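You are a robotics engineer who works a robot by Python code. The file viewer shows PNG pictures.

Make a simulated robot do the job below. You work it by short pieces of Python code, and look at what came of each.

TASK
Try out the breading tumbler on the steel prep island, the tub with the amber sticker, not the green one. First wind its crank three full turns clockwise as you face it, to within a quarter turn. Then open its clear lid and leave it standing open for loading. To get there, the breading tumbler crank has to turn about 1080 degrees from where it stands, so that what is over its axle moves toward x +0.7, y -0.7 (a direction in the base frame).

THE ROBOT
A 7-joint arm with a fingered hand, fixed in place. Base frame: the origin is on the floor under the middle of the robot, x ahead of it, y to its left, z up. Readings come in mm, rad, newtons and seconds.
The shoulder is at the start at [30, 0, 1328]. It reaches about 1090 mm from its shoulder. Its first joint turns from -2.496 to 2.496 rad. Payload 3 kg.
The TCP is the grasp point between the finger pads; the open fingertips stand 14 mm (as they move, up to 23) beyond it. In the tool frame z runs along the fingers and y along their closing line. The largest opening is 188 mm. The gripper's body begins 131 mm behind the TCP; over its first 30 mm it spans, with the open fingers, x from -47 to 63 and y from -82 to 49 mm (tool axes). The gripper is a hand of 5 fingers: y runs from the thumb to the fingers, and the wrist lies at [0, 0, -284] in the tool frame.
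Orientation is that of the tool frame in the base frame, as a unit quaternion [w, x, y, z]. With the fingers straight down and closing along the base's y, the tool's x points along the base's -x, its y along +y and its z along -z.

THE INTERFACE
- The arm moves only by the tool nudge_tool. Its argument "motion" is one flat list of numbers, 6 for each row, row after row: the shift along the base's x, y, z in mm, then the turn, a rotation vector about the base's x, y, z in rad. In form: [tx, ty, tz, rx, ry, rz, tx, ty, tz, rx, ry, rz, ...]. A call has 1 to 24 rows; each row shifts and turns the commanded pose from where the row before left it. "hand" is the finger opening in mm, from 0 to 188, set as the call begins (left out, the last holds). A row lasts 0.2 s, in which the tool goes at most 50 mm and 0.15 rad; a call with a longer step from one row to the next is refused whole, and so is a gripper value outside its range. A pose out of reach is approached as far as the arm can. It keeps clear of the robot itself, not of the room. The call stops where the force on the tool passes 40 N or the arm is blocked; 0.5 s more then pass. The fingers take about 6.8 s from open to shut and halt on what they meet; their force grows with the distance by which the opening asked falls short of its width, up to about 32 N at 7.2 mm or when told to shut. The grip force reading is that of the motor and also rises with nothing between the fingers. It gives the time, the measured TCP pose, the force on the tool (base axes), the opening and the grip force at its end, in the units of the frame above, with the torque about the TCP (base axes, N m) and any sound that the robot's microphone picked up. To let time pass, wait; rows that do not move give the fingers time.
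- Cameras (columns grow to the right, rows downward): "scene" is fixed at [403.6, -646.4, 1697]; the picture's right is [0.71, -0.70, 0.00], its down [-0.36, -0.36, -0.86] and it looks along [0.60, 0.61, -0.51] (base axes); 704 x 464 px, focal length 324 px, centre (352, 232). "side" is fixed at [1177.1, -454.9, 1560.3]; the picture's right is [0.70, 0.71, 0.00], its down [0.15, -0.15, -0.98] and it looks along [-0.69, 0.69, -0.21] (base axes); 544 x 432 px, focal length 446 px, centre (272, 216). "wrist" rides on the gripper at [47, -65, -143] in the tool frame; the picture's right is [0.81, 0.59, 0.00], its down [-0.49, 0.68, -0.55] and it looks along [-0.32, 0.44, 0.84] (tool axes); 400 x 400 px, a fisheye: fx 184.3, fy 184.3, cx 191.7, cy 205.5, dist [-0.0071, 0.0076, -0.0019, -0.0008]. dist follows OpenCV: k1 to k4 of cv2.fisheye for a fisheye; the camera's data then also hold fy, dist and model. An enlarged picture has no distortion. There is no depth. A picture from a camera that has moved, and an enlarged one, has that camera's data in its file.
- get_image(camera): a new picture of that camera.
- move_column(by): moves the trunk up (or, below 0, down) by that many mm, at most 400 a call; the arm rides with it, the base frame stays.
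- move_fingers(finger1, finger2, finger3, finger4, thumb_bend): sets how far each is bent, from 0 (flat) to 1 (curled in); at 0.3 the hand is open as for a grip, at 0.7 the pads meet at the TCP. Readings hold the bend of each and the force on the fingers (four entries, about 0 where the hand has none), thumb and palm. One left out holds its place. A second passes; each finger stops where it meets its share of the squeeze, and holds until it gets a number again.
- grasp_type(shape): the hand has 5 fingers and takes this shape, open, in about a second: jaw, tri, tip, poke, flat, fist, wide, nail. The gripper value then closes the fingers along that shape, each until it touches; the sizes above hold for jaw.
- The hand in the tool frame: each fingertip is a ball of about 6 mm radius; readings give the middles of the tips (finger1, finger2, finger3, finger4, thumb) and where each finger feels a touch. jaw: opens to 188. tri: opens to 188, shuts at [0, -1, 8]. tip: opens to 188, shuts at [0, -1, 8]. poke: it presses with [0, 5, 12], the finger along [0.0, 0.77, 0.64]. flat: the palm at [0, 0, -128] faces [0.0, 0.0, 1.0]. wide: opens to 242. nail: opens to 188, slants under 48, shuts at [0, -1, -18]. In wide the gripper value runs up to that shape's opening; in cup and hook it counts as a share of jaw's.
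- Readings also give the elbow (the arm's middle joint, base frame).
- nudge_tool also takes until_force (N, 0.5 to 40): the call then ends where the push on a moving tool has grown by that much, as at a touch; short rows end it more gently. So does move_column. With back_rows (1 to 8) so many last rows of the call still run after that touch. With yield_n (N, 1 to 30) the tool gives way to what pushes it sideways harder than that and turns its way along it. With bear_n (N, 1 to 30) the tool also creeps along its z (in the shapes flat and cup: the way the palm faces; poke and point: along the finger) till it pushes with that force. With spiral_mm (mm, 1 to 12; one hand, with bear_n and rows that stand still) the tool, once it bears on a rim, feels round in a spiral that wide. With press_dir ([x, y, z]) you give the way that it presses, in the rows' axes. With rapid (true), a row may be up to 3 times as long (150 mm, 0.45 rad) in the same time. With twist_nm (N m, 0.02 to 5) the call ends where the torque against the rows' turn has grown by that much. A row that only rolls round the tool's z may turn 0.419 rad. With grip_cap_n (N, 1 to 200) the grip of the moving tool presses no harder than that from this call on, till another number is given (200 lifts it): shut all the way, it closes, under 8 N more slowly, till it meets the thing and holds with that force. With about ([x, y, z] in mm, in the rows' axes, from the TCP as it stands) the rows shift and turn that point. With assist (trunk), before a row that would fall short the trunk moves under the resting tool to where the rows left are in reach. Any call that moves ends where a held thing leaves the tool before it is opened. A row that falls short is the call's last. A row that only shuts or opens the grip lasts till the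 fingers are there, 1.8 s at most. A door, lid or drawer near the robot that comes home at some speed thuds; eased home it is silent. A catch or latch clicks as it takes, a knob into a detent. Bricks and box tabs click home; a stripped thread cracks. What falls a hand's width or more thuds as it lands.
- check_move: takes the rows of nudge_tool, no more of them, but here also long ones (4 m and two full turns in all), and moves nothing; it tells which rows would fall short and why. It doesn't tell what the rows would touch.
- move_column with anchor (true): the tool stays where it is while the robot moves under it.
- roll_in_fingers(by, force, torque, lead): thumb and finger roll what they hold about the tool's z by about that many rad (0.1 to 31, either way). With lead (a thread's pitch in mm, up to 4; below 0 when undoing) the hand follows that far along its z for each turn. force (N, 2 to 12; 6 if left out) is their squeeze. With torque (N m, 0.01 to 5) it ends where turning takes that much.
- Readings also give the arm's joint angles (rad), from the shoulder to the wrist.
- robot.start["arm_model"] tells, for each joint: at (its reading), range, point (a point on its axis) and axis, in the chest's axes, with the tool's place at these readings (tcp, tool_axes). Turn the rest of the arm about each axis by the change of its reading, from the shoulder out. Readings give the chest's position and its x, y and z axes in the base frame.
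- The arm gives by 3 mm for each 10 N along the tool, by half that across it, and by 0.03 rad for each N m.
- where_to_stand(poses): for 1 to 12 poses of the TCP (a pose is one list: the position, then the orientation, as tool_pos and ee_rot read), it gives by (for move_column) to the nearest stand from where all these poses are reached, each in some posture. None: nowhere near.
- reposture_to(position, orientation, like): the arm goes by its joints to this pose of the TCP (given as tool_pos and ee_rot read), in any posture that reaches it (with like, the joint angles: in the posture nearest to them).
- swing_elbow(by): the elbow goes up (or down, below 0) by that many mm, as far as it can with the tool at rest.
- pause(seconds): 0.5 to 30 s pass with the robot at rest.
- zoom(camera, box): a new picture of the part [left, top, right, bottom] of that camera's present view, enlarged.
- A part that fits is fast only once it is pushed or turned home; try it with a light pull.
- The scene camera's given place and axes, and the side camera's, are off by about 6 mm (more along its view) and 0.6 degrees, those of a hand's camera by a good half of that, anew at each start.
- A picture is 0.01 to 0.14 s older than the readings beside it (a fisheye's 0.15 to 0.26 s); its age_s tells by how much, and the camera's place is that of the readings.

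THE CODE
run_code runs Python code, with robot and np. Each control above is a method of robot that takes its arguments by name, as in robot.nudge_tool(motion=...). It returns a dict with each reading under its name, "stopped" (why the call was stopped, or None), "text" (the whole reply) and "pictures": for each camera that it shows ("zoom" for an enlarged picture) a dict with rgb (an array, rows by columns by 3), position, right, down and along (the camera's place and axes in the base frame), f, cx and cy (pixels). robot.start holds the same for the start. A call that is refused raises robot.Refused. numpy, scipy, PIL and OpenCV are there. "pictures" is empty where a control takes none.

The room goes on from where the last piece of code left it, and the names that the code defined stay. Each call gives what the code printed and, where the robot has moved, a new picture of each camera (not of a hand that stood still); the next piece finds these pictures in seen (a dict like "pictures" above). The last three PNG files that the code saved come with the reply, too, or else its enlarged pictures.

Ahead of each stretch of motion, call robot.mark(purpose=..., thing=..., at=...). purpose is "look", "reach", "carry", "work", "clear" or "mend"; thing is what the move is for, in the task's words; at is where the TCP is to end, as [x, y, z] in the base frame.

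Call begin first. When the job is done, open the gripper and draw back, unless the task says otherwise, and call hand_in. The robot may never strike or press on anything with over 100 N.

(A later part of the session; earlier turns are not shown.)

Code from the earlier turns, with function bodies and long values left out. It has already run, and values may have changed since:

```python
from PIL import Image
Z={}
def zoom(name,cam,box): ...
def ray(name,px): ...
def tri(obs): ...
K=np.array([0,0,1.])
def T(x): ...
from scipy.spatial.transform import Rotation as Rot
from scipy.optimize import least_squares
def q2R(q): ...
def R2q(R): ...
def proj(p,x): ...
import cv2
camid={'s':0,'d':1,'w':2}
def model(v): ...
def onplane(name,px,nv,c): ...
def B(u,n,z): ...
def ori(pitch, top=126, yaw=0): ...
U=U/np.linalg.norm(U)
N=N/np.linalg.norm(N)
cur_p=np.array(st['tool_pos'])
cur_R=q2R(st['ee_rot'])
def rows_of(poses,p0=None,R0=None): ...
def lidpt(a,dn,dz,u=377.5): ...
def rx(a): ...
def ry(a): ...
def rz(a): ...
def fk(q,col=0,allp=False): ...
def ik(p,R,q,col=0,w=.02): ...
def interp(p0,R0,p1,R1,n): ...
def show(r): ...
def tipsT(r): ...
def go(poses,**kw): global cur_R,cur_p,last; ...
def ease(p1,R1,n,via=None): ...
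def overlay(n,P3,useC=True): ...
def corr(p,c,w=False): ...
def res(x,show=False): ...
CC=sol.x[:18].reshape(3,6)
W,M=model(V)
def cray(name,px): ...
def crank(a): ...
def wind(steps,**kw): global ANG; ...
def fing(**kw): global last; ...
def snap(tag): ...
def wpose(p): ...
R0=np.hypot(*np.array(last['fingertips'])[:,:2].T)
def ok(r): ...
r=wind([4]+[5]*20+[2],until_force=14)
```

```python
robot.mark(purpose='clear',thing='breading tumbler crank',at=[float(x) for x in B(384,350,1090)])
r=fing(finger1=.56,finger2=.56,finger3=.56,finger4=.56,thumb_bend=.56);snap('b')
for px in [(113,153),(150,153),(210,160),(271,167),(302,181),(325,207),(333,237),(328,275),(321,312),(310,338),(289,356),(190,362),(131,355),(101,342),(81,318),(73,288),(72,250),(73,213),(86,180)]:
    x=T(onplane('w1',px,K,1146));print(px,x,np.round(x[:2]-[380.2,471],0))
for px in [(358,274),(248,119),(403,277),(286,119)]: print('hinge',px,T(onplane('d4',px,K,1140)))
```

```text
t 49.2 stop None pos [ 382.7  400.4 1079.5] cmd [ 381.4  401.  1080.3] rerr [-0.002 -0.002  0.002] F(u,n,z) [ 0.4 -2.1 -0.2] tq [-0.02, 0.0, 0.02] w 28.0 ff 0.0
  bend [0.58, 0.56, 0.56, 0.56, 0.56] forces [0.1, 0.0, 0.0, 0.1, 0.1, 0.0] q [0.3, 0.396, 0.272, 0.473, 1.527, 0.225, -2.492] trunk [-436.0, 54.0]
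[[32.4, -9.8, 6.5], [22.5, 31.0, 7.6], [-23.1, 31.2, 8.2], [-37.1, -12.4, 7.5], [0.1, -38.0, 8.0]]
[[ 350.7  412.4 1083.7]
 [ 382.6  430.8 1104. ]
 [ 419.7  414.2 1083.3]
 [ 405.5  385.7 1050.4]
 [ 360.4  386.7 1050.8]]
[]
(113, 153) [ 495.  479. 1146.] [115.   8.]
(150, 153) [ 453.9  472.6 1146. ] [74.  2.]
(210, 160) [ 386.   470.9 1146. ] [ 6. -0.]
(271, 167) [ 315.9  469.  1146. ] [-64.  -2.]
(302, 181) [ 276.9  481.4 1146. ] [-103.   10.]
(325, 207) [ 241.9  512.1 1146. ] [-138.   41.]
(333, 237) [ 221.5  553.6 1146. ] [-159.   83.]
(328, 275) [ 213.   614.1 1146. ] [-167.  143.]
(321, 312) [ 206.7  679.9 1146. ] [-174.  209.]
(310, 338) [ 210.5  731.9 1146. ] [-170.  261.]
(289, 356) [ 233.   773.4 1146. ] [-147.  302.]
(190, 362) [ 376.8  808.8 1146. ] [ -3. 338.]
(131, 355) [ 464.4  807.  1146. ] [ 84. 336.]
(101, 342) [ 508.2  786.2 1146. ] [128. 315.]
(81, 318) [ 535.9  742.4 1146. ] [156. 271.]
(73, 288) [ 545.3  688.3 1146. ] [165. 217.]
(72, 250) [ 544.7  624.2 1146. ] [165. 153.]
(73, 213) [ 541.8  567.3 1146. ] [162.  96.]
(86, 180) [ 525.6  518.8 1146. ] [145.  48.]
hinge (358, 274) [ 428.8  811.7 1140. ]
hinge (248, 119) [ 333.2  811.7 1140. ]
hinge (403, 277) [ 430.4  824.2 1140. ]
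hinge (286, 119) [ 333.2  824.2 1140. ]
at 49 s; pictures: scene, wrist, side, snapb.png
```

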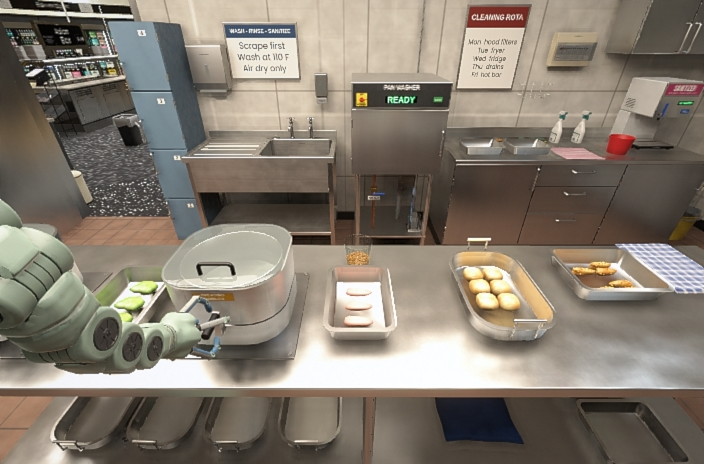

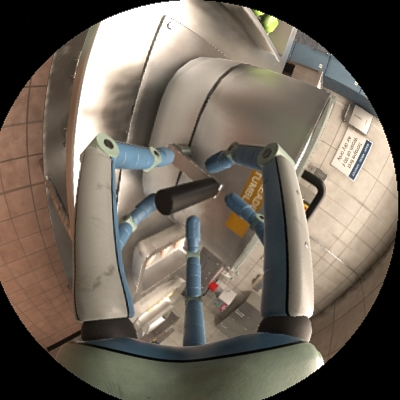

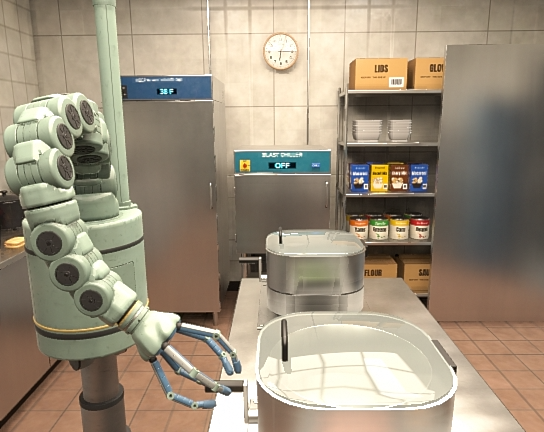

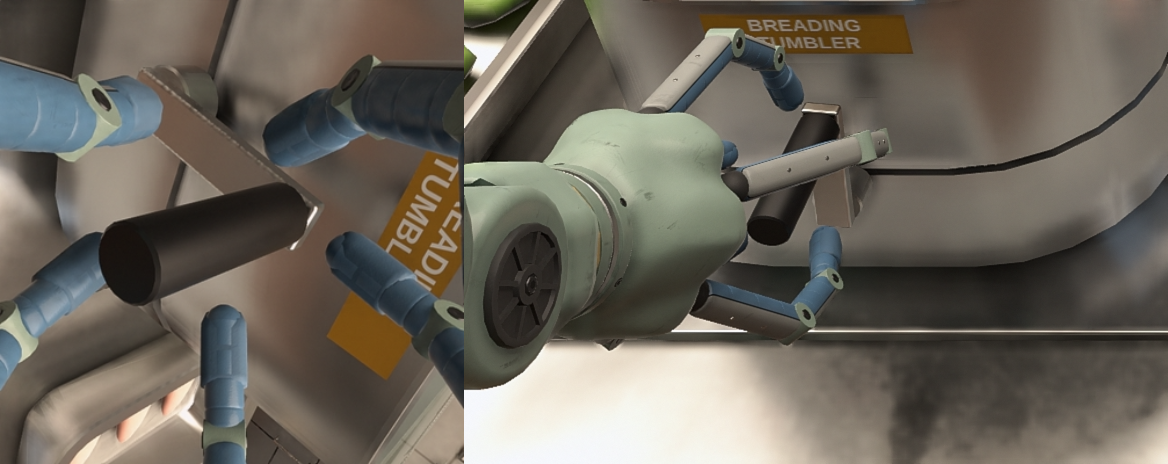

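```python
HN,HZ=815.,1143.;UC=380.2
AZ=np.radians([-18,54,126,198,270]);RAD=np.c_[np.cos(AZ),np.sin(AZ),0*AZ]
# rough finger table: bend -> (r,z) of J2,J3,tip
FB=np.array([0,.15,.3,.57,.7]);FTAB=np.array([[88,-80,121,-47,146,-20],[83,-76,109,-38,127,-10],[77,-73,94,-29,100,8],[71,-68,61,-21,38,8],[60,-64,37,-17,6,8]],float)
def handpts(p,R,b):
    out=[]
    for i in range(5):
        v=[np.interp(b[i],FB,FTAB[:,k]) for k in range(6)];J=np.array([[40,-131],v[:2],v[2:4],v[4:]])
        s=np.vstack([np.linspace(J[k],J[k+1],14) for k in range(3)]);x=p+(np.outer(s[:,0],RAD[i])+np.outer(s[:,1],K))@R.T
        out.append(np.c_[x@U,x@N,x[:,2]])
    return out
def rbox(x,y,h=170,r=110):
    q=np.c_[abs(x),abs(y)]-(h-r);return np.linalg.norm(np.maximum(q,0),axis=1)+np.minimum(q.max(1),0)-r
def ext(a,b):return np.hypot(np.maximum(a,0),np.maximum(b,0))+np.minimum(np.maximum(a,b),0)
def seg(P,a,b):
    a=np.array(a,float);b=np.array(b,float);t=np.clip((P-a)@(b-a)/((b-a)@(b-a)),0,1);return np.linalg.norm(P-a-np.outer(t,b-a),axis=1)
def tolid(P,al):
    P=np.atleast_2d(P);a=np.radians(al);dn=P[:,1]-HN;dz=P[:,2]-HZ
    return np.c_[P[:,0],HN+dn*np.cos(a)-dz*np.sin(a),HZ+dn*np.sin(a)+dz*np.cos(a)]
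def clear(p,R,b,al=0):
    o={}
    for i,P in enumerate(handpts(p,R,b)):
        L=tolid(P,al)
        d={'tub':ext(rbox(P[:,0]-UC,P[:,1]-641),P[:,2]-1141),'knob':np.minimum(seg(P,(389,378,1073),(389,445,1073))-12,seg(P,(380,448,1003),(389,448,1076))-9),
           'lid':ext(rbox(L[:,0]-UC,L[:,1]-641,168),abs(L[:,2]-1145)-3),'bar':seg(L,(UC-45,521,1184),(UC+45,521,1184))-6,
           'post':np.minimum(seg(L,(UC-45,521,1148),(UC-45,521,1184)),seg(L,(UC+45,521,1148),(UC+45,521,1184)))-6}
        for k,v in d.items():
            m=round(float(v.min()-8))
            if k not in o or m<o[k][0]:o[k]=(m,i+1)
    return o
RH=ori(42,54);F3=np.array([-58.8,80.9,8.])
hook=B(375,523,1160.5)-RH@F3;pre=hook-RH[:,2]*60;print(T(hook),T(pre))
def bez(ctrl,R1,n):
    from math import comb
    C=[cur_p]+ctrl;m=len(C)-1;rv=Rot.from_matrix(R1@cur_R.T).as_rotvec();out=[]
    for t in np.arange(1,n+1)/n:
        s=t*t*(3-2*t);out.append((sum(comb(m,k)*s**k*(1-s)**(m-k)*C[k] for k in range(m+1)),Rot.from_rotvec(rv*s).as_matrix()@cur_R))
    return out
path=bez([B(388,340,1074),B(385,290,1085),B(285,370,1215),pre],RH,21)
for i,(p,R) in enumerate(path):
    b=max(.3,.56-.012*i);print(T(p),clear(p,R,[b]*5),clear(p,R,[.56]*5)['knob'])
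print(robot.check_move(motion=rows_of(path+[(hook,RH)]))['text'])
BH=[.3,.3,.3,.17,.17];print(clear(pre,RH,BH),clear(hook,RH,BH))
```

```text
[ 279.9  496.4 1142.9] [ 279.9  451.8 1183. ]
[ 381.6  399.4 1080.1] {'tub': (32, 2), 'knob': (8, 4), 'lid': (41, 2), 'bar': (93, 2), 'post': (92, 2)} (8, 4)
[ 382.1  394.8 1079.7] {'tub': (34, 2), 'knob': (11, 4), 'lid': (44, 2), 'bar': (96, 2), 'post': (95, 2)} (9, 4)
[ 382.6  387.8 1079.3] {'tub': (40, 2), 'knob': (15, 4), 'lid': (49, 2), 'bar': (102, 2), 'post': (99, 2)} (10, 4)
[ 383.1  378.8 1079.2] {'tub': (47, 2), 'knob': (19, 2), 'lid': (56, 2), 'bar': (109, 2), 'post': (105, 2)} (12, 2)
[ 383.1  368.7 1079.8] {'tub': (55, 2), 'knob': (21, 2), 'lid': (63, 2), 'bar': (117, 2), 'post': (111, 2)} (13, 2)
[ 382.1  358.5 1082. ] {'tub': (63, 2), 'knob': (25, 2), 'lid': (69, 2), 'bar': (124, 2), 'post': (118, 2)} (15, 2)
[ 379.5  349.4 1086.1] {'tub': (71, 2), 'knob': (31, 3), 'lid': (75, 2), 'bar': (128, 2), 'post': (124, 2)} (17, 3)
[ 375.   342.3 1092.7] {'tub': (76, 2), 'knob': (34, 3), 'lid': (78, 2), 'bar': (129, 2), 'post': (126, 2)} (20, 3)
[ 368.3  338.3 1102.1] {'tub': (78, 2), 'knob': (38, 3), 'lid': (80, 2), 'bar': (128, 2), 'post': (126, 2)} (25, 3)
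[ 359.2  338.1 1113.9] {'tub': (78, 2), 'knob': (44, 3), 'lid': (79, 2), 'bar': (123, 2), 'post': (122, 2)} (33, 3)
[ 348.3  342.  1127.6] {'tub': (77, 2), 'knob': (46, 4), 'lid': (76, 2), 'bar': (115, 2), 'post': (115, 2)} (39, 4)
[ 336.   350.  1142.2] {'tub': (76, 2), 'knob': (44, 4), 'lid': (74, 2), 'bar': (105, 2), 'post': (105, 2)} (46, 4)
[ 323.4  361.5 1156.3] {'tub': (77, 2), 'knob': (44, 4), 'lid': (73, 2), 'bar': (94, 2), 'post': (94, 2)} (55, 4)
[ 311.3  375.5 1168.7] {'tub': (76, 3), 'knob': (47, 4), 'lid': (75, 2), 'bar': (85, 2), 'post': (85, 2)} (67, 4)
[ 300.8  391.  1178.4] {'tub': (69, 3), 'knob': (51, 4), 'lid': (66, 3), 'bar': (79, 2), 'post': (79, 2)} (79, 4)
[ 292.3  406.6 1184.6] {'tub': (63, 3), 'knob': (56, 4), 'lid': (58, 3), 'bar': (75, 2), 'post': (75, 2)} (88, 4)
[ 286.3  421.2 1187.4] {'tub': (58, 3), 'knob': (59, 4), 'lid': (53, 3), 'bar': (64, 3), 'post': (70, 3)} (93, 4)
[ 282.6  433.8 1187.3] {'tub': (54, 3), 'knob': (59, 4), 'lid': (48, 3), 'bar': (52, 3), 'post': (58, 3)} (95, 4)
[ 280.8  443.5 1185.7] {'tub': (52, 3), 'knob': (57, 4), 'lid': (45, 3), 'bar': (42, 3), 'post': (50, 3)} (95, 4)
[ 280.   449.6 1183.8] {'tub': (51, 3), 'knob': (54, 4), 'lid': (44, 3), 'bar': (35, 3), 'post': (45, 3)} (94, 4)
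[ 279.9  451.8 1183. ] {'tub': (51, 3), 'knob': (51, 4), 'lid': (44, 3), 'bar': (32, 3), 'post': (44, 3)} (93, 4)
every row is in reach
fingertips at the last pose, as now bent (base frame): [[535.0, 183.0, 1145.0], [571.0, 174.0, 1166.0], [585.0, 136.0, 1146.0], [554.0, 125.0, 1114.0], [522.0, 158.0, 1113.0]]
{'tub': (52, 3), 'knob': (35, 4), 'lid': (45, 3), 'bar': (32, 3), 'post': (47, 3)} {'tub': (12, 3), 'knob': (17, 4), 'lid': (5, 3), 'bar': (3, 3), 'post': (25, 3)}
at 49 s; pictures: scene, wrist, side
```

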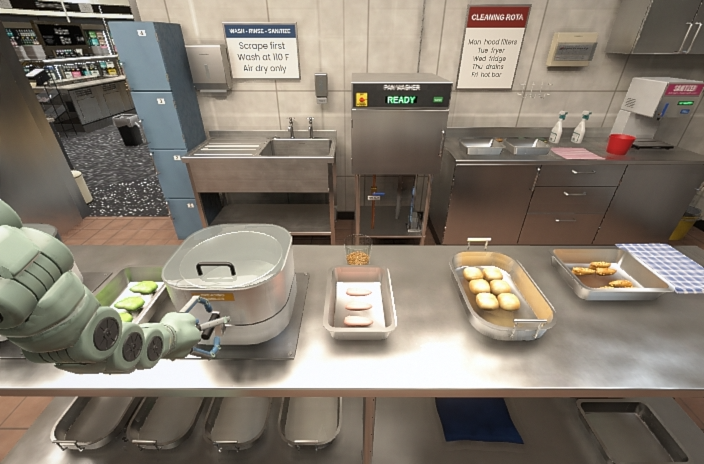

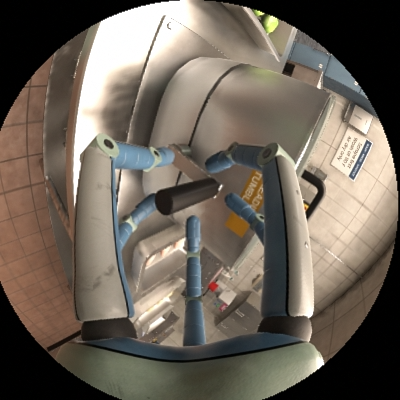

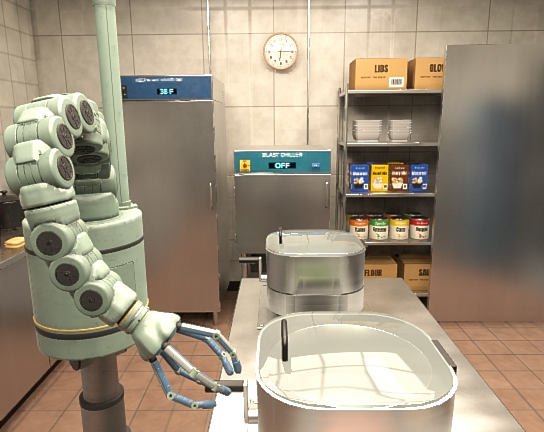

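```python
robot.mark(purpose='reach',thing='clear lid',at=[float(x) for x in hook])
r=go(path,hand=188);print(tipsT(r))
if not r['stopped']: r=fing(finger4=.17,thumb_bend=.17)
zoom('d13','side',[215,290,325,390]);zoom('s13','scene',[150,230,260,345]);
r=robot.get_image(camera='wrist');Image.fromarray(r['pictures']['wrist']['rgb']).resize((800,800),Image.LANCZOS).save('wfull.png')
```

```text
t 54.0 stop None pos [ 281.8  450.8 1183.5] cmd [ 279.9  451.8 1183. ] rerr [-0.001 -0.    -0.003] F(u,n,z) [-0.  -0.6  0.8] tq [0.0, 0.02, -0.03] w 187.9 ff 0.0
  bend [0.3, 0.3, 0.3, 0.3, 0.3] forces [0.0, 0.1, 0.1, 0.0, 0.1, 0.0] q [0.194, 0.25, 0.084, 0.604, 2.14, 0.248, -2.641] trunk [-436.0, 54.0]
[[ 186.9  477.7 1200.8]
 [ 281.7  523.5 1253.1]
 [ 376.4  477.4 1201.8]
 [ 340.7  402.3 1117.6]
 [ 222.4  401.8 1117.1]]
t 54.9 stop None pos [ 281.8  450.9 1183.4] cmd [ 279.9  451.8 1183. ] rerr [-0.001 -0.    -0.003] F(u,n,z) [ 0.1 -0.4  0.2] tq [-0.03, 0.07, 0.02] w 114.6 ff 0.1
  bend [0.3, 0.3, 0.3, 0.17, 0.16] forces [0.1, 0.0, 0.1, 0.0, 0.1, 0.1] q [0.194, 0.25, 0.084, 0.606, 2.14, 0.248, -2.641] trunk [-436.0, 54.0]
[[94.9, -30.9, 8.2], [59.1, 81.1, 7.4], [-58.0, 81.1, 7.8], [-114.4, -36.1, -1.3], [-0.4, -119.5, -2.0]]
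[[ 186.9  477.9 1200.7]
 [ 281.7  523.6 1253. ]
 [ 376.4  477.6 1201.7]
 [ 353.   385.2 1112.7]
 [ 211.8  384.7 1112.7]]
[]
d13 (432, 544, 3) {'position': array([1177.1, -454.9, 1560.3]), 'right': array([0.7038, 0.7104, 0.    ]), 'down': array([ 0.1484, -0.147 , -0.9779]), 'along': array([-0.6947,  0.6882, -0.2089]), 'f': 1925.4, 'cx': 280.6, 'cy': -319.7, 'age_s': 0.085}
s13 (464, 704, 3) {'position': array([ 403.6, -646.4, 1697. ]), 'right': array([ 0.7094, -0.7048,  0.    ]), 'down': array([-0.3618, -0.3641, -0.8582]), 'along': array([ 0.6049,  0.6088, -0.5133]), 'f': 1306.6, 'cx': 945.1, 'cy': 8.1, 'age_s': 0.093}
at 55 s; pictures: scene, wrist, side, d13.png, s13.png, wfull.png
```

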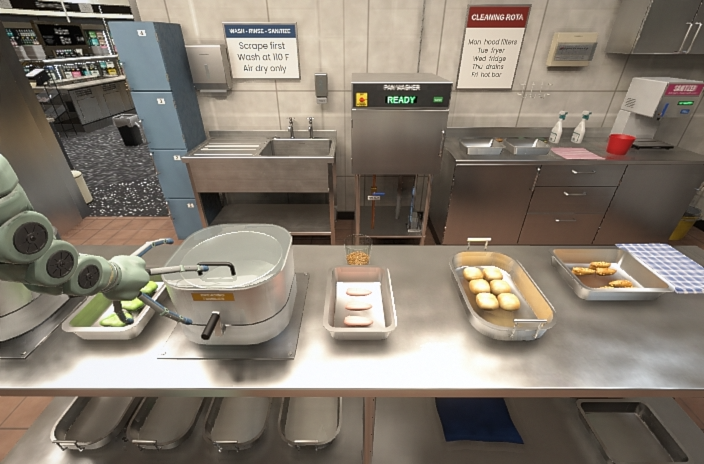

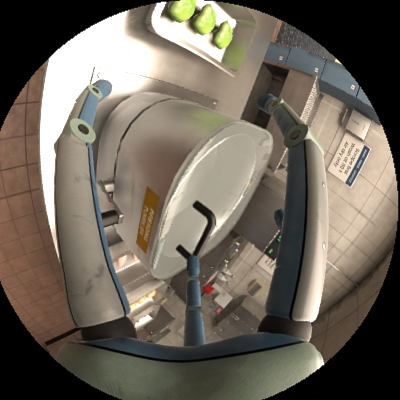

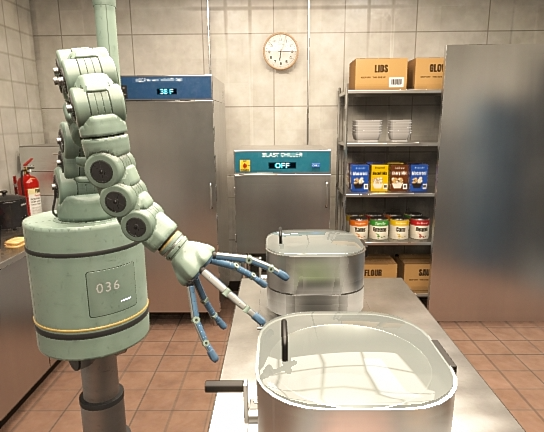

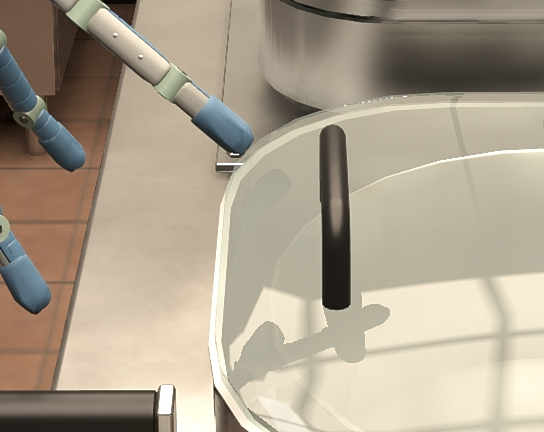

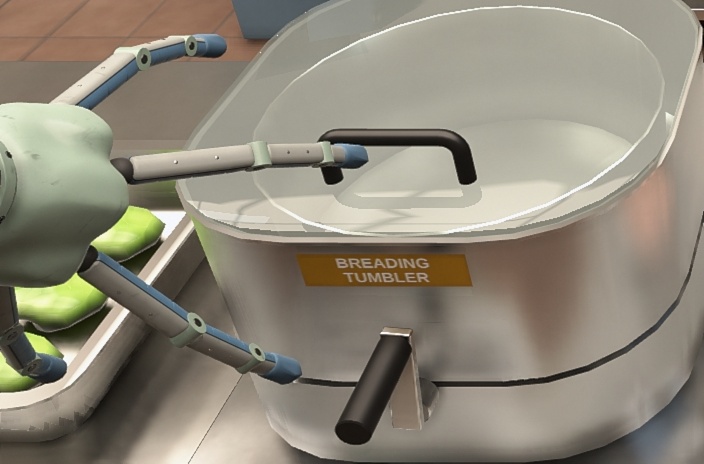

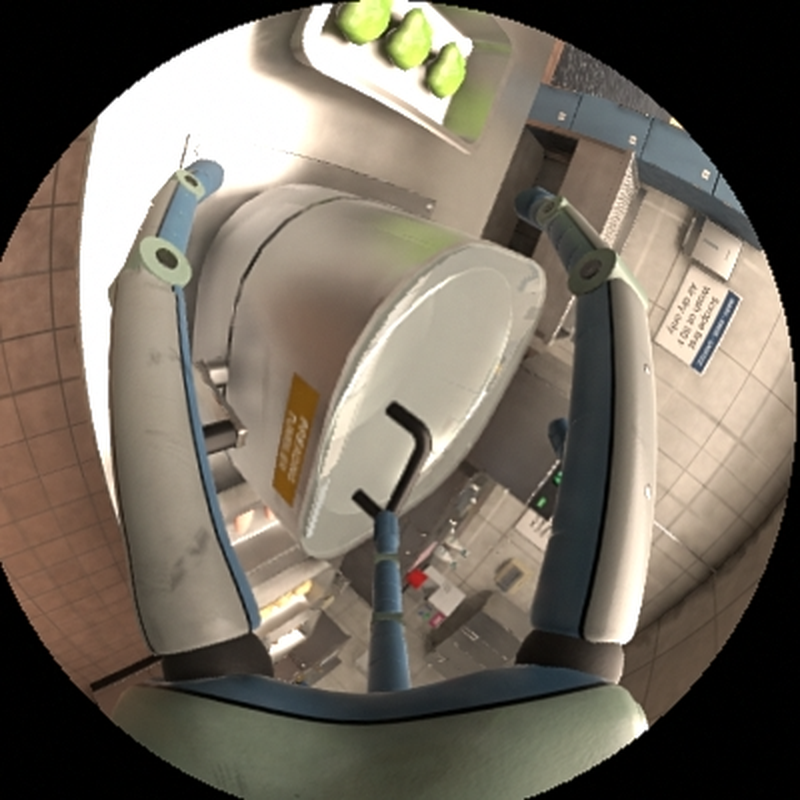

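```python
def overlay(n,P3):
    p=corr(Z[n],CC[camid[n[0]]],n[0]=='w');im=Z[n]['rgb'].copy()
    for t in P3:
        q=proj(p,t)
        if abs(q).max()<3000: cv2.circle(im,(int(round(q[0])),int(round(q[1]))),2,(255,0,0),-1)
    Image.fromarray(im).save(n+'o.png')
zoom('w13','wrist',[160,192,235,267])
tp=np.array(last['tool_pos'])+np.array(last['fingertips'])@q2R(last['ee_rot']).T
HP=[M['foot L'],M['foot R']]+[M['bar mid']+U*d for d in(-30,0,30)]
overlay('w13',HP+list(tp));overlay('d13',HP+list(tp))
print(T(onplane('d13',(241,142),U,376.4)))
```

```text
w13 (400, 400, 3) {'position': array([ 376.4,   87.3, 1260.8]), 'right': array([0.2311, 0.6708, 0.7047]), 'down': array([ 0.398 , -0.7261,  0.5607]), 'along': array([ 0.8878,  0.1508, -0.4348]), 'f': 929.7, 'cx': 168.1, 'cy': 70.2, 'age_s': 0.233}
[ 376.4  481.4 1197.1]
at 55 s; pictures: w13.png, w13o.png, d13o.png
```

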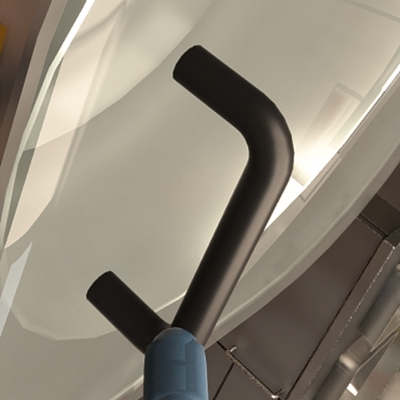

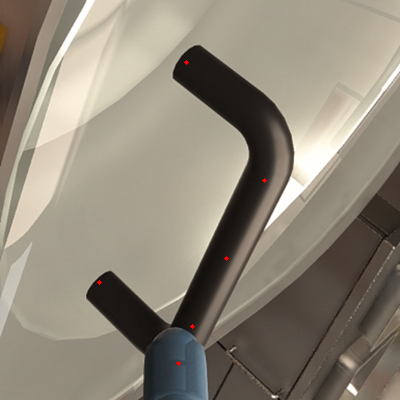

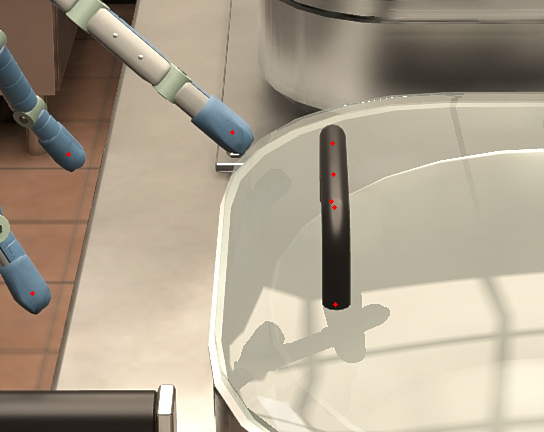

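```python
hook=B(375,520.5,1162.3)-RH@F3
r=go(interp(cur_p,cur_R,hook,RH,10),until_force=4);print(tipsT(r))
zoom('w14','wrist',[150,225,235,310])
F3U=375.
def hookpose(al,pitch,s=15,d=14.5,u=None):
    R=ori(pitch,54);f=np.radians(pitch-2.5)
    tip=lidpt(al,521-HN,1184-HZ,F3U if u is None else u)+s*(N*np.cos(f)-K*np.sin(f))-d*(N*np.sin(f)+K*np.cos(f))
    return tip-R@F3,R
if not r['stopped'] and np.linalg.norm(r['force'])<3:
    robot.mark(purpose='work',thing='clear lid',at=[float(x) for x in hookpose(34,38)[0]])
    r=go([hookpose(a,42) for a in np.linspace(0,7,9)],until_force=14);print(tipsT(r));print(r['text'])
    zoom('d14','side',[215,280,335,380]);zoom('w15','wrist',[150,225,235,310]);
```

```text
t 57.6 stop None pos [ 281.8  494.5 1144.2] cmd [ 279.9  493.9 1144.7] rerr [-0.002 -0.001 -0.   ] F(u,n,z) [-0.3 -0.  -0.3] tq [0.0, -0.03, -0.01] w 115.1 ff 0.0
  bend [0.3, 0.3, 0.3, 0.17, 0.16] forces [0.0, 0.0, 0.1, 0.0, 0.0, 0.1] q [0.075, 0.302, 0.08, 0.565, 2.238, 0.258, -2.63] trunk [-436.0, 54.0]
[[ 186.8  521.2 1161.3]
 [ 281.5  567.2 1213.8]
 [ 376.3  521.4 1162.6]
 [ 352.3  428.  1073.8]
 [ 212.   428.1 1073.4]]
w14 (400, 400, 3) {'position': array([ 406.2,  117.2, 1220.5]), 'right': array([0.2308, 0.6703, 0.7053]), 'down': array([ 0.4006, -0.7261,  0.5589]), 'along': array([ 0.8867,  0.1535, -0.4361]), 'f': 732.4, 'cx': 196.1, 'cy': -77.8, 'age_s': 0.236}
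t 59.8 stop None pos [ 280.3  501.2 1179.9] cmd [ 279.9  503.9 1181.2] rerr [ 0.003  0.008 -0.014] F(u,n,z) [ 1.4 -3.5 -3.6] tq [0.26, 0.26, -0.41] w 115.1 ff 2.5
  bend [0.3, 0.3, 0.31, 0.17, 0.16] forces [0.0, 0.0, 5.4, 0.1, 0.0, 0.1] q [0.038, 0.264, 0.129, 0.569, 2.187, 0.216, -2.574] trunk [-436.0, 54.0]
[[ 185.9  529.3 1198. ]
 [ 281.7  574.1 1249.3]
 [ 374.8  526.3 1196.1]
 [ 349.2  433.6 1109. ]
 [ 208.9  435.6 1110. ]]
time: 59.8
tool_pos: [552.6, 156.2, 1179.9]
ee_rot: [0.031, 0.6, 0.69, 0.404]
force: [-1.5, -3.5, -3.6]
ft_torque: [0.26, 0.26, -0.41]
grip_width: 115.1
finger_force: 2.5
shape: fingers
bend: [0.3, 0.3, 0.31, 0.17, 0.16]
finger forces: [0.0, 0.0, 5.4, 0.1, 0.0, 0.1]
fingertips: [[94.9, -30.9, 8.2], [59.1, 81.1, 7.4], [-58.2, 79.8, 8.2], [-113.9, -37.0, -2.1], [-0.4, -119.5, -2.0]]
touch: [-, -, [-54.1, 82.8, -4.9], -, -]
joint angles: [0.038, 0.264, 0.129, 0.569, 2.187, 0.216, -2.574]
elbow: [353.6, -52.4, 1590.5]
joints allow a turn about the tool's z of: [6.283, -1.222]
trunk travel left (down, up): [-436.0, 54.0]
chest position: [-0.6, -0.4, 1412.1]
chest axes: [[1.0, 0.0, 0.0], [0.0, 1.0, 0.0002], [0.0, -0.0002, 1.0]]
stops so far: 1, the hardest at 44 N
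d14 (432, 544, 3) {'position': array([1177.1, -454.9, 1560.3]), 'right': array([0.7038, 0.7104, 0.    ]), 'down': array([ 0.1484, -0.147 , -0.9779]), 'along': array([-0.6947,  0.6882, -0.2089]), 'f': 1925.4, 'cx': 259.0, 'cy': -276.5, 'age_s': 0.058}
w15 (400, 400, 3) {'position': array([ 412.2,  126.4, 1258.7]), 'right': array([0.2474, 0.6612, 0.7083]), 'down': array([ 0.3955, -0.7362,  0.5492]), 'along': array([ 0.8845,  0.1443, -0.4437]), 'f': 732.4, 'cx': 196.1, 'cy': -77.8, 'age_s': 0.239}
at 60 s; pictures: scene, wrist, side, w14.png, d14.png, w15.png
```

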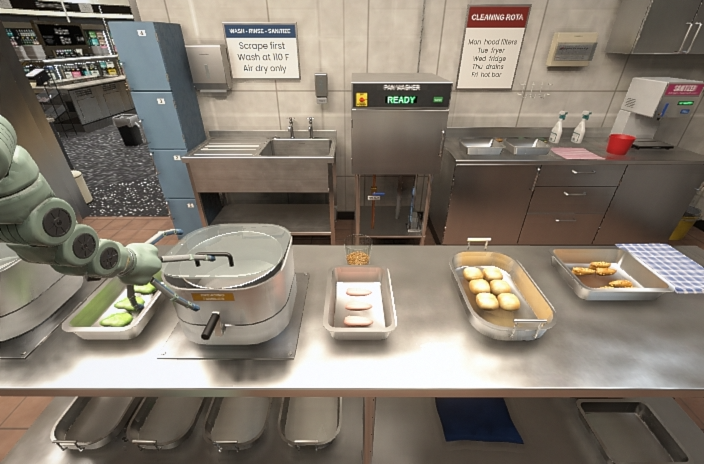

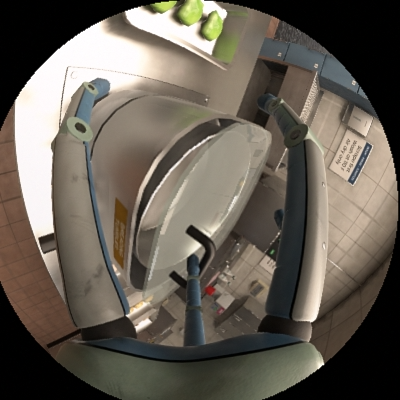

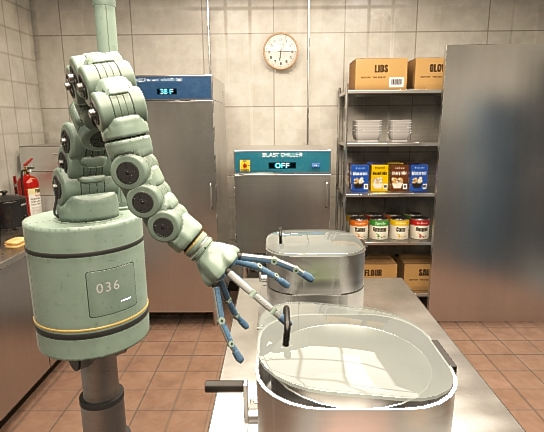

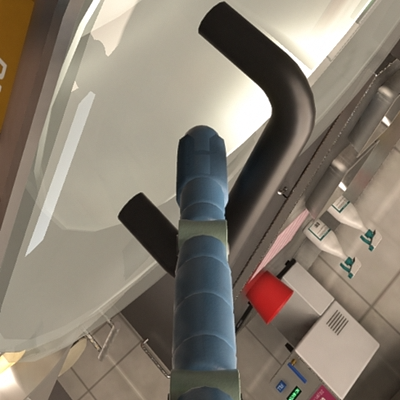

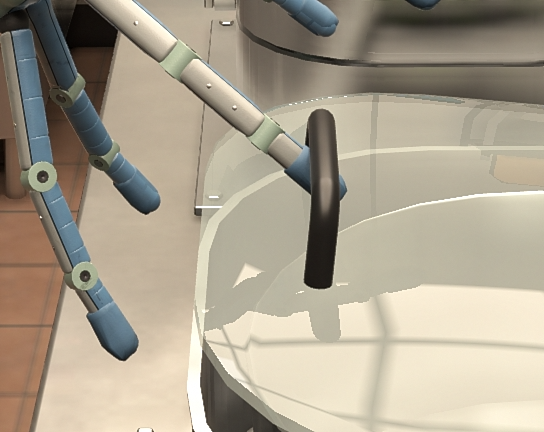

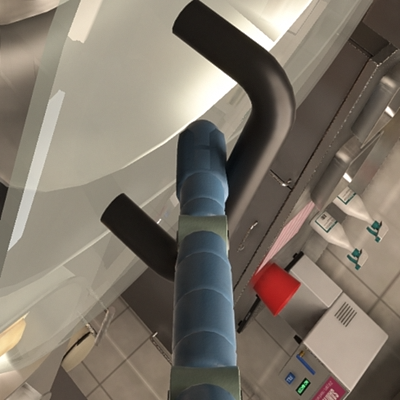

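```python
FB=np.array([0,.17,.3,.57,.7,.8]);FTAB=np.array([[88,-80,121,-47,147,-16],[82,-75,106,-35,122,2],[77,-73,94,-29,100.6,12],[71,-68,61,-21,35.5,11],[60,-64,37,-17,3,10.5],[52,-62,20,-20,-19,0]],float)
als=[8,9.8]+list(np.linspace(12,32,10))+[33.8,35,35.5]
path=[hookpose(a,42-8*np.clip((a-16)/19.5,0,1),s=15+2*(a-7)/28.5) for a in als]
for a,(p,R) in zip(als,path): print(round(a,1),T(p),clear(p,R,BH,a))
c=robot.check_move(motion=rows_of(path));print(c['text'])
if c['text'].startswith('every') and min(clear(p,R,BH,a)['tub'][0] for a,(p,R) in zip(als,path))>6:
    r=go(path);print(tipsT(r));print(r['text'])
    zoom('d14','side',[240,190,470,380]);zoom('w15','wrist',[150,225,235,310]);zoom('s15','scene',[140,170,310,310]);
```

```text
8 [ 279.9  505.4 1186.1] {'tub': (22, 4), 'knob': (34, 4), 'lid': (6, 3), 'bar': (1, 3), 'post': (24, 3)}
9.8 [ 279.9  508.2 1195. ] {'tub': (19, 4), 'knob': (40, 4), 'lid': (6, 3), 'bar': (1, 3), 'post': (24, 3)}
12.0 [ 279.9  512.  1205.7] {'tub': (16, 4), 'knob': (49, 4), 'lid': (6, 3), 'bar': (1, 3), 'post': (24, 3)}
14.2 [ 279.9  516.2 1216.3] {'tub': (11, 4), 'knob': (58, 4), 'lid': (7, 3), 'bar': (1, 3), 'post': (24, 3)}
16.4 [ 279.9  521.  1226.7] {'tub': (10, 4), 'knob': (68, 4), 'lid': (7, 3), 'bar': (1, 3), 'post': (24, 3)}
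18.7 [ 279.9  526.7 1236.6] {'tub': (13, 4), 'knob': (77, 4), 'lid': (8, 3), 'bar': (1, 3), 'post': (24, 3)}
20.9 [ 279.9  532.8 1246.4] {'tub': (20, 4), 'knob': (86, 4), 'lid': (8, 3), 'bar': (1, 3), 'post': (23, 3)}
23.1 [ 279.9  539.3 1255.9] {'tub': (29, 4), 'knob': (96, 4), 'lid': (9, 3), 'bar': (1, 3), 'post': (23, 3)}
25.3 [ 279.9  546.2 1265.2] {'tub': (37, 4), 'knob': (106, 4), 'lid': (10, 3), 'bar': (1, 3), 'post': (23, 3)}
27.6 [ 279.9  553.5 1274.3] {'tub': (46, 4), 'knob': (116, 4), 'lid': (11, 3), 'bar': (1, 3), 'post': (23, 3)}
29.8 [ 279.9  561.1 1283.2] {'tub': (53, 4), 'knob': (126, 4), 'lid': (12, 3), 'bar': (1, 3), 'post': (23, 3)}
32.0 [ 279.9  569.2 1291.8] {'tub': (61, 4), 'knob': (137, 4), 'lid': (12, 3), 'bar': (1, 3), 'post': (23, 3)}
33.8 [ 279.9  575.9 1298.5] {'tub': (67, 4), 'knob': (146, 4), 'lid': (10, 3), 'bar': (1, 3), 'post': (23, 3)}
35 [ 279.9  580.5 1302.9] {'tub': (71, 4), 'knob': (151, 4), 'lid': (8, 3), 'bar': (1, 3), 'post': (23, 3)}
35.5 [ 279.9  582.5 1304.7] {'tub': (73, 4), 'knob': (154, 4), 'lid': (8, 3), 'bar': (1, 3), 'post': (23, 3)}
every row is in reach
fingertips at the last pose, as now bent (base frame): [[560.0, 298.0, 1325.0], [655.0, 258.0, 1383.0], [694.0, 164.0, 1325.0], [621.0, 124.0, 1225.0], [522.0, 223.0, 1225.0]]
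t 63.3 stop None pos [ 280.8  581.3 1304.3] cmd [ 279.9  582.5 1304.7] rerr [ 0.001  0.008 -0.008] F(u,n,z) [-0.7 -3.4 -2.4] tq [0.23, 0.06, -0.37] w 115.1 ff 1.5
  bend [0.3, 0.3, 0.31, 0.17, 0.16] forces [0.0, 0.0, 3.8, 0.1, 0.0, 0.1] q [-0.152, 0.197, 0.278, 0.524, 1.946, 0.134, -2.327] trunk [-436.0, 54.0]
[[ 186.2  606.2 1325.7]
 [ 281.6  643.9 1383.1]
 [ 375.1  604.4 1324.2]
 [ 350.3  524.4 1225. ]
 [ 209.9  525.7 1225.8]]
time: 63.3
tool_pos: [609.6, 212.5, 1304.3]
ee_rot: [0.036, 0.578, 0.669, 0.466]
force: [-2.9, -1.9, -2.4]
ft_torque: [0.23, 0.06, -0.37]
grip_width: 115.1
finger_force: 1.5
shape: fingers
bend: [0.3, 0.3, 0.31, 0.17, 0.16]
finger forces: [0.0, 0.0, 3.8, 0.1, 0.0, 0.1]
fingertips: [[94.9, -30.9, 8.2], [59.1, 81.1, 7.4], [-58.2, 79.8, 8.2], [-113.9, -37.0, -2.1], [-0.4, -119.5, -2.0]]
touch: [-, -, [-53.9, 81.5, -14.1], -, -]
joint angles: [-0.152, 0.197, 0.278, 0.524, 1.946, 0.134, -2.327]
elbow: [330.1, -47.0, 1650.3]
joints allow a turn about the tool's z of: [6.283, -1.571]
trunk travel left (down, up): [-436.0, 54.0]
chest position: [-0.8, -0.3, 1412.5]
chest axes: [[1.0, 0.0, 0.0002], [0.0, 1.0, 0.0001], [-0.0002, -0.0001, 1.0]]
stops so far: 1, the hardest at 44 N
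d14 (432, 544, 3) {'position': array([1177.1, -454.9, 1560.3]), 'right': array([0.7038, 0.7104, 0.    ]), 'down': array([ 0.1484, -0.147 , -0.9779]), 'along': array([-0.6947,  0.6882, -0.2089]), 'f': 1013.4, 'cx': 83.3, 'cy': 59.1, 'age_s': 0.096}
w15 (400, 400, 3) {'position': array([ 460. ,  175.1, 1366.1]), 'right': array([0.1695, 0.5906, 0.789 ]), 'down': array([ 0.3419, -0.7861,  0.515 ]), 'along': array([ 0.9243,  0.1825, -0.3352]), 'f': 732.4, 'cx': 196.1, 'cy': -77.8, 'age_s': 0.244}
s15 (464, 704, 3) {'position': array([ 403.6, -646.4, 1697. ]), 'right': array([ 0.7094, -0.7048,  0.    ]), 'down': array([-0.3618, -0.3641, -0.8582]), 'along': array([ 0.6049,  0.6088, -0.5133]), 'f': 1073.2, 'cx': 772.9, 'cy': 205.5, 'age_s': 0.105}
at 63 s; pictures: scene, wrist, side, d14.png, w15.png, s15.png
```

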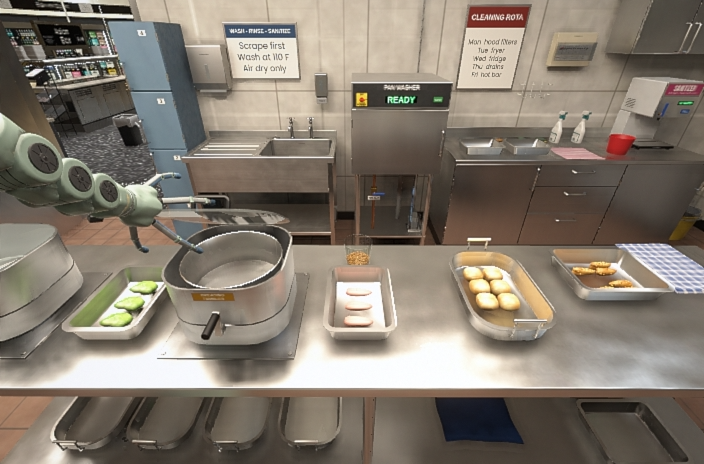

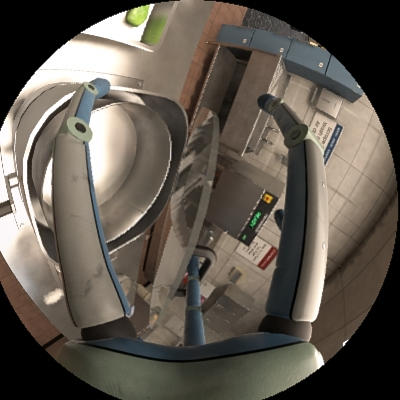

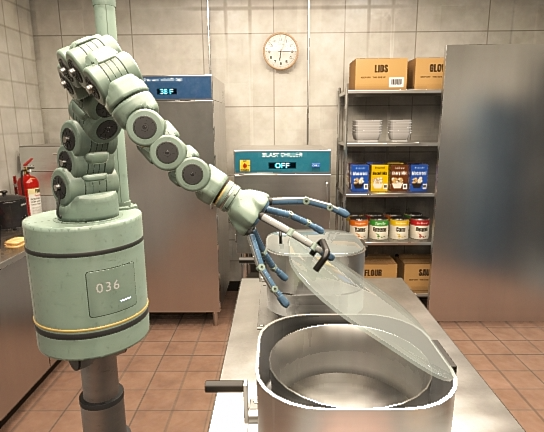

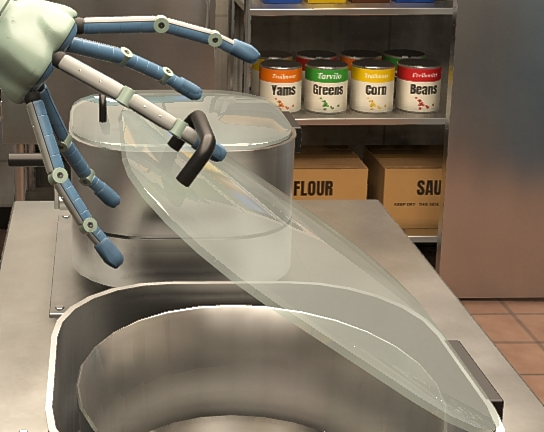

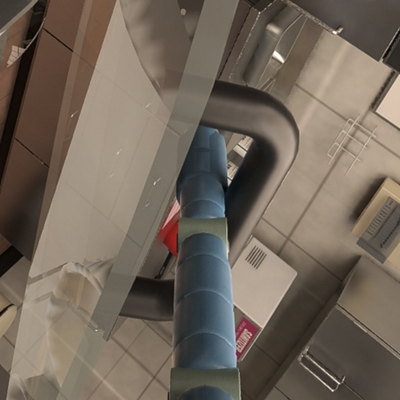

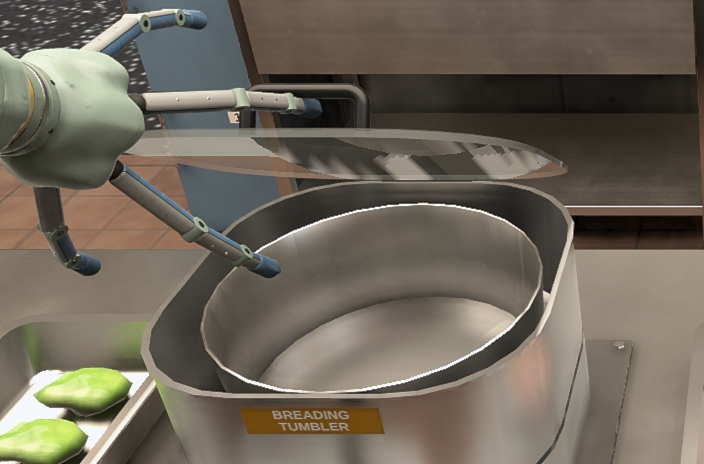

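```python
zoom('d16','side',[280,222,360,286]);zoom('s16','scene',[180,180,250,230]);zoom('d17','side',[390,325,480,397]);
print(T(wpose(seen['wrist'])[0]))
```

```text
d16 (432, 544, 3) {'position': array([1177.1, -454.9, 1560.3]), 'right': array([0.7038, 0.7104, 0.    ]), 'down': array([ 0.1484, -0.147 , -0.9779]), 'along': array([-0.6947,  0.6882, -0.2089]), 'f': 3008.4, 'cx': -52.0, 'cy': -40.5, 'age_s': 0.096}
s16 (464, 704, 3) {'position': array([ 403.6, -646.4, 1697. ]), 'right': array([ 0.7094, -0.7048,  0.    ]), 'down': array([-0.3618, -0.3641, -0.8582]), 'along': array([ 0.6049,  0.6088, -0.5133]), 'f': 3005.1, 'cx': 1623.4, 'cy': 482.6, 'age_s': 0.105}
d17 (432, 544, 3) {'position': array([1177.1, -454.9, 1560.3]), 'right': array([0.7038, 0.7104, 0.    ]), 'down': array([ 0.1484, -0.147 , -0.9779]), 'along': array([-0.6947,  0.6882, -0.2089]), 'f': 2674.2, 'cx': -706.0, 'cy': -654.0, 'age_s': 0.096}
[ 280.1  582.1 1305. ]
at 63 s; pictures: d16.png, s16.png, d17.png
```

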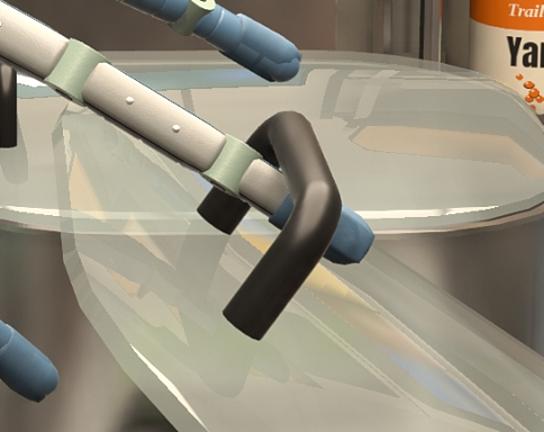

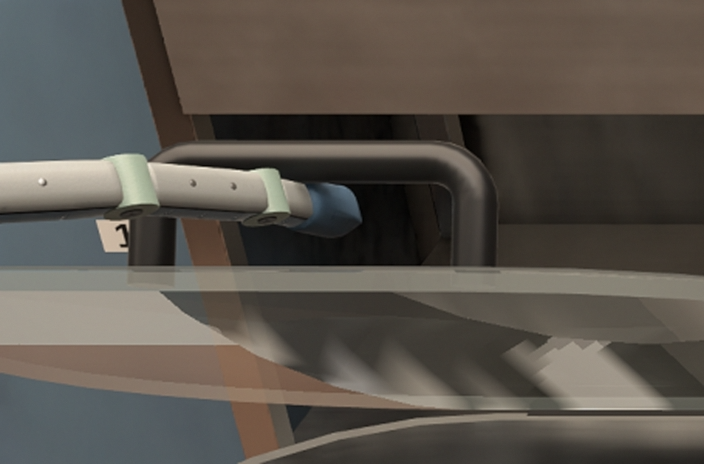

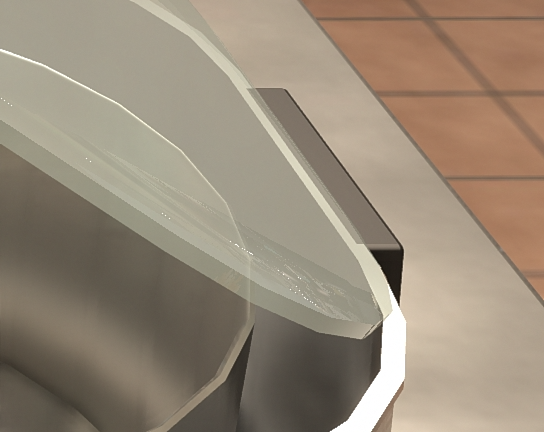

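```python
fr=T(onplane('d16',(243,326),U,425.2));fl=T(onplane('d16',(215,220),U,335.2));print(fr,fl)
print(T(onplane('s16',(475,280),U,425.2)))
def f(x):
    global HN,HZ
    HN,HZ=x[1:];r=[]
    for n,px,(u,nn,z),w in [('d16',(243,326),(425.2,521,1148.2),(1,1)),('d16',(215,220),(335.2,521,1148.2),(1,1)),('s16',(310,162),(380.2,521,1184),(0,1)),('d16',(303,165),(380.2,521,1184),(1,.2)),('s16',(300,266),(380.2,473,1148.2),(0,1))]:
        p=corr(Z[n],CC[camid[n[0]]]);X=lidpt(x[0],nn-HN,z-HZ,u);r+=list((proj(p,X)-px)*.28*np.array(w))
    return np.r_[r,(x[1]-811)/4,(x[2]-1141)/4]
s=least_squares(f,[35,811,1141]);print(s.x,np.round(f(s.x),1));AL=s.x[0]
print('tips in lid frame',np.round(tolid(tipsT(last),AL),1))
Rm=q2R(last['ee_rot']);pm=np.array(last['tool_pos'])
for b in(.6,.65,.68,.7,.73): print(b,[np.round(tolid(P[-1],AL)[0],1) for P in handpts(pm,Rm,[.3,.3,.3,b,b])[3:]],clear(pm,Rm,[.15,.3,.3,b,b],AL))
```

```text
[ 425.2  574.  1316. ] [ 335.2  573.8 1316.6]
[ 425.2  575.2 1316.2]
[  34.6036  815.2066 1147.3713] [-0.5  1.  -0.4  1.4  0.  -0.9  0.6  0.1 -0.  -1.   1.1  1.6]
tips in lid frame [[ 186.2  541.9 1175.5]
 [ 281.6  540.3 1244.1]
 [ 375.1  541.3 1173.2]
 [ 350.3  531.8 1046.1]
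 [ 209.9  532.4 1047.5]]
0.6 [array([ 297.1,  544.5, 1121. ]), array([ 264.2,  544.6, 1121.3])] {'tub': (129, 4), 'knob': (217, 4), 'lid': (12, 3), 'bar': (-3, 3), 'post': (23, 3)}
0.65 [array([ 289.8,  544.3, 1131.1]), array([ 271.6,  544.4, 1131.3])] {'tub': (135, 4), 'knob': (221, 4), 'lid': (3, 4), 'bar': (-3, 3), 'post': (23, 3)}
0.68 [array([ 285.5,  544.2, 1137.3]), array([ 276.1,  544.2, 1137.3])] {'tub': (138, 4), 'knob': (223, 4), 'lid': (-3, 4), 'bar': (-3, 3), 'post': (23, 3)}
0.7 [array([ 282.6,  544.1, 1141.3]), array([ 279. ,  544.1, 1141.4])] {'tub': (140, 4), 'knob': (225, 4), 'lid': (-7, 4), 'bar': (-3, 3), 'post': (23, 3)}
0.73 [array([ 278.7,  540.9, 1146.7]), array([ 283. ,  540.9, 1146.6])] {'tub': (144, 4), 'knob': (227, 4), 'lid': (-10, 4), 'bar': (-3, 3), 'post': (23, 3)}
at 63 s; pictures: none, as the robot has not moved
```

```python
robot.mark(purpose='work',thing='clear lid',at=[float(x) for x in cur_p])
r=fing(finger1=.15,finger4=.68,thumb_bend=.675)
zoom('d16','side',[280,222,360,286]);zoom('s16','scene',[150,175,250,245]);zoom('w16','wrist',[130,130,270,290]);
```

```text
t 64.6 stop None pos [ 280.9  581.5 1304.4] cmd [ 279.9  582.5 1304.7] rerr [ 0.002  0.006 -0.008] F(u,n,z) [-0.6 -2.8 -2.6] tq [0.19, 0.04, -0.28] w 108.7 ff 1.3
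  bend [0.15, 0.3, 0.31, 0.39, 0.3] forces [0.1, 0.1, 3.4, 0.0, 0.0, 0.0] q [-0.15, 0.197, 0.278, 0.524, 1.948, 0.134, -2.328] trunk [-436.0, 54.0]
[[116.8, -38.1, -3.3], [59.1, 81.1, 7.4], [-58.2, 79.8, 8.2], [-75.0, -23.6, 12.9], [0.0, -74.2, 15.7]]
[[ 164.4  600.9 1338.3]
 [ 281.8  643.9 1383.3]
 [ 375.2  604.5 1324.3]
 [ 327.2  556.3 1244.6]
 [ 236.8  561.1 1246.2]]
['touch: [-, -, [-53.6, 82.5, -14.1], -, -]']
d16 (432, 544, 3) {'position': array([1177.1, -454.9, 1560.3]), 'right': array([0.7038, 0.7104, 0.    ]), 'down': array([ 0.1484, -0.147 , -0.9779]), 'along': array([-0.6947,  0.6882, -0.2089]), 'f': 3008.4, 'cx': -52.0, 'cy': -40.5, 'age_s': 0.065}
s16 (464, 704, 3) {'position': array([ 403.6, -646.4, 1697. ]), 'right': array([ 0.7094, -0.7048,  0.    ]), 'down': array([-0.3618, -0.3641, -0.8582]), 'along': array([ 0.6049,  0.6088, -0.5133]), 'f': 2146.5, 'cx': 1359.5, 'cy': 377.8, 'age_s': 0.073}
w16 (400, 400, 3) {'position': array([ 460.1,  174.9, 1366. ]), 'right': array([0.1677, 0.5904, 0.7895]), 'down': array([ 0.3417, -0.786 ,  0.5153]), 'along': array([ 0.9247,  0.1834, -0.3336]), 'f': 401.4, 'cx': 176.8, 'cy': 186.8, 'age_s': 0.212}
at 65 s; pictures: scene, wrist, side, d16.png, s16.png, w16.png
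```

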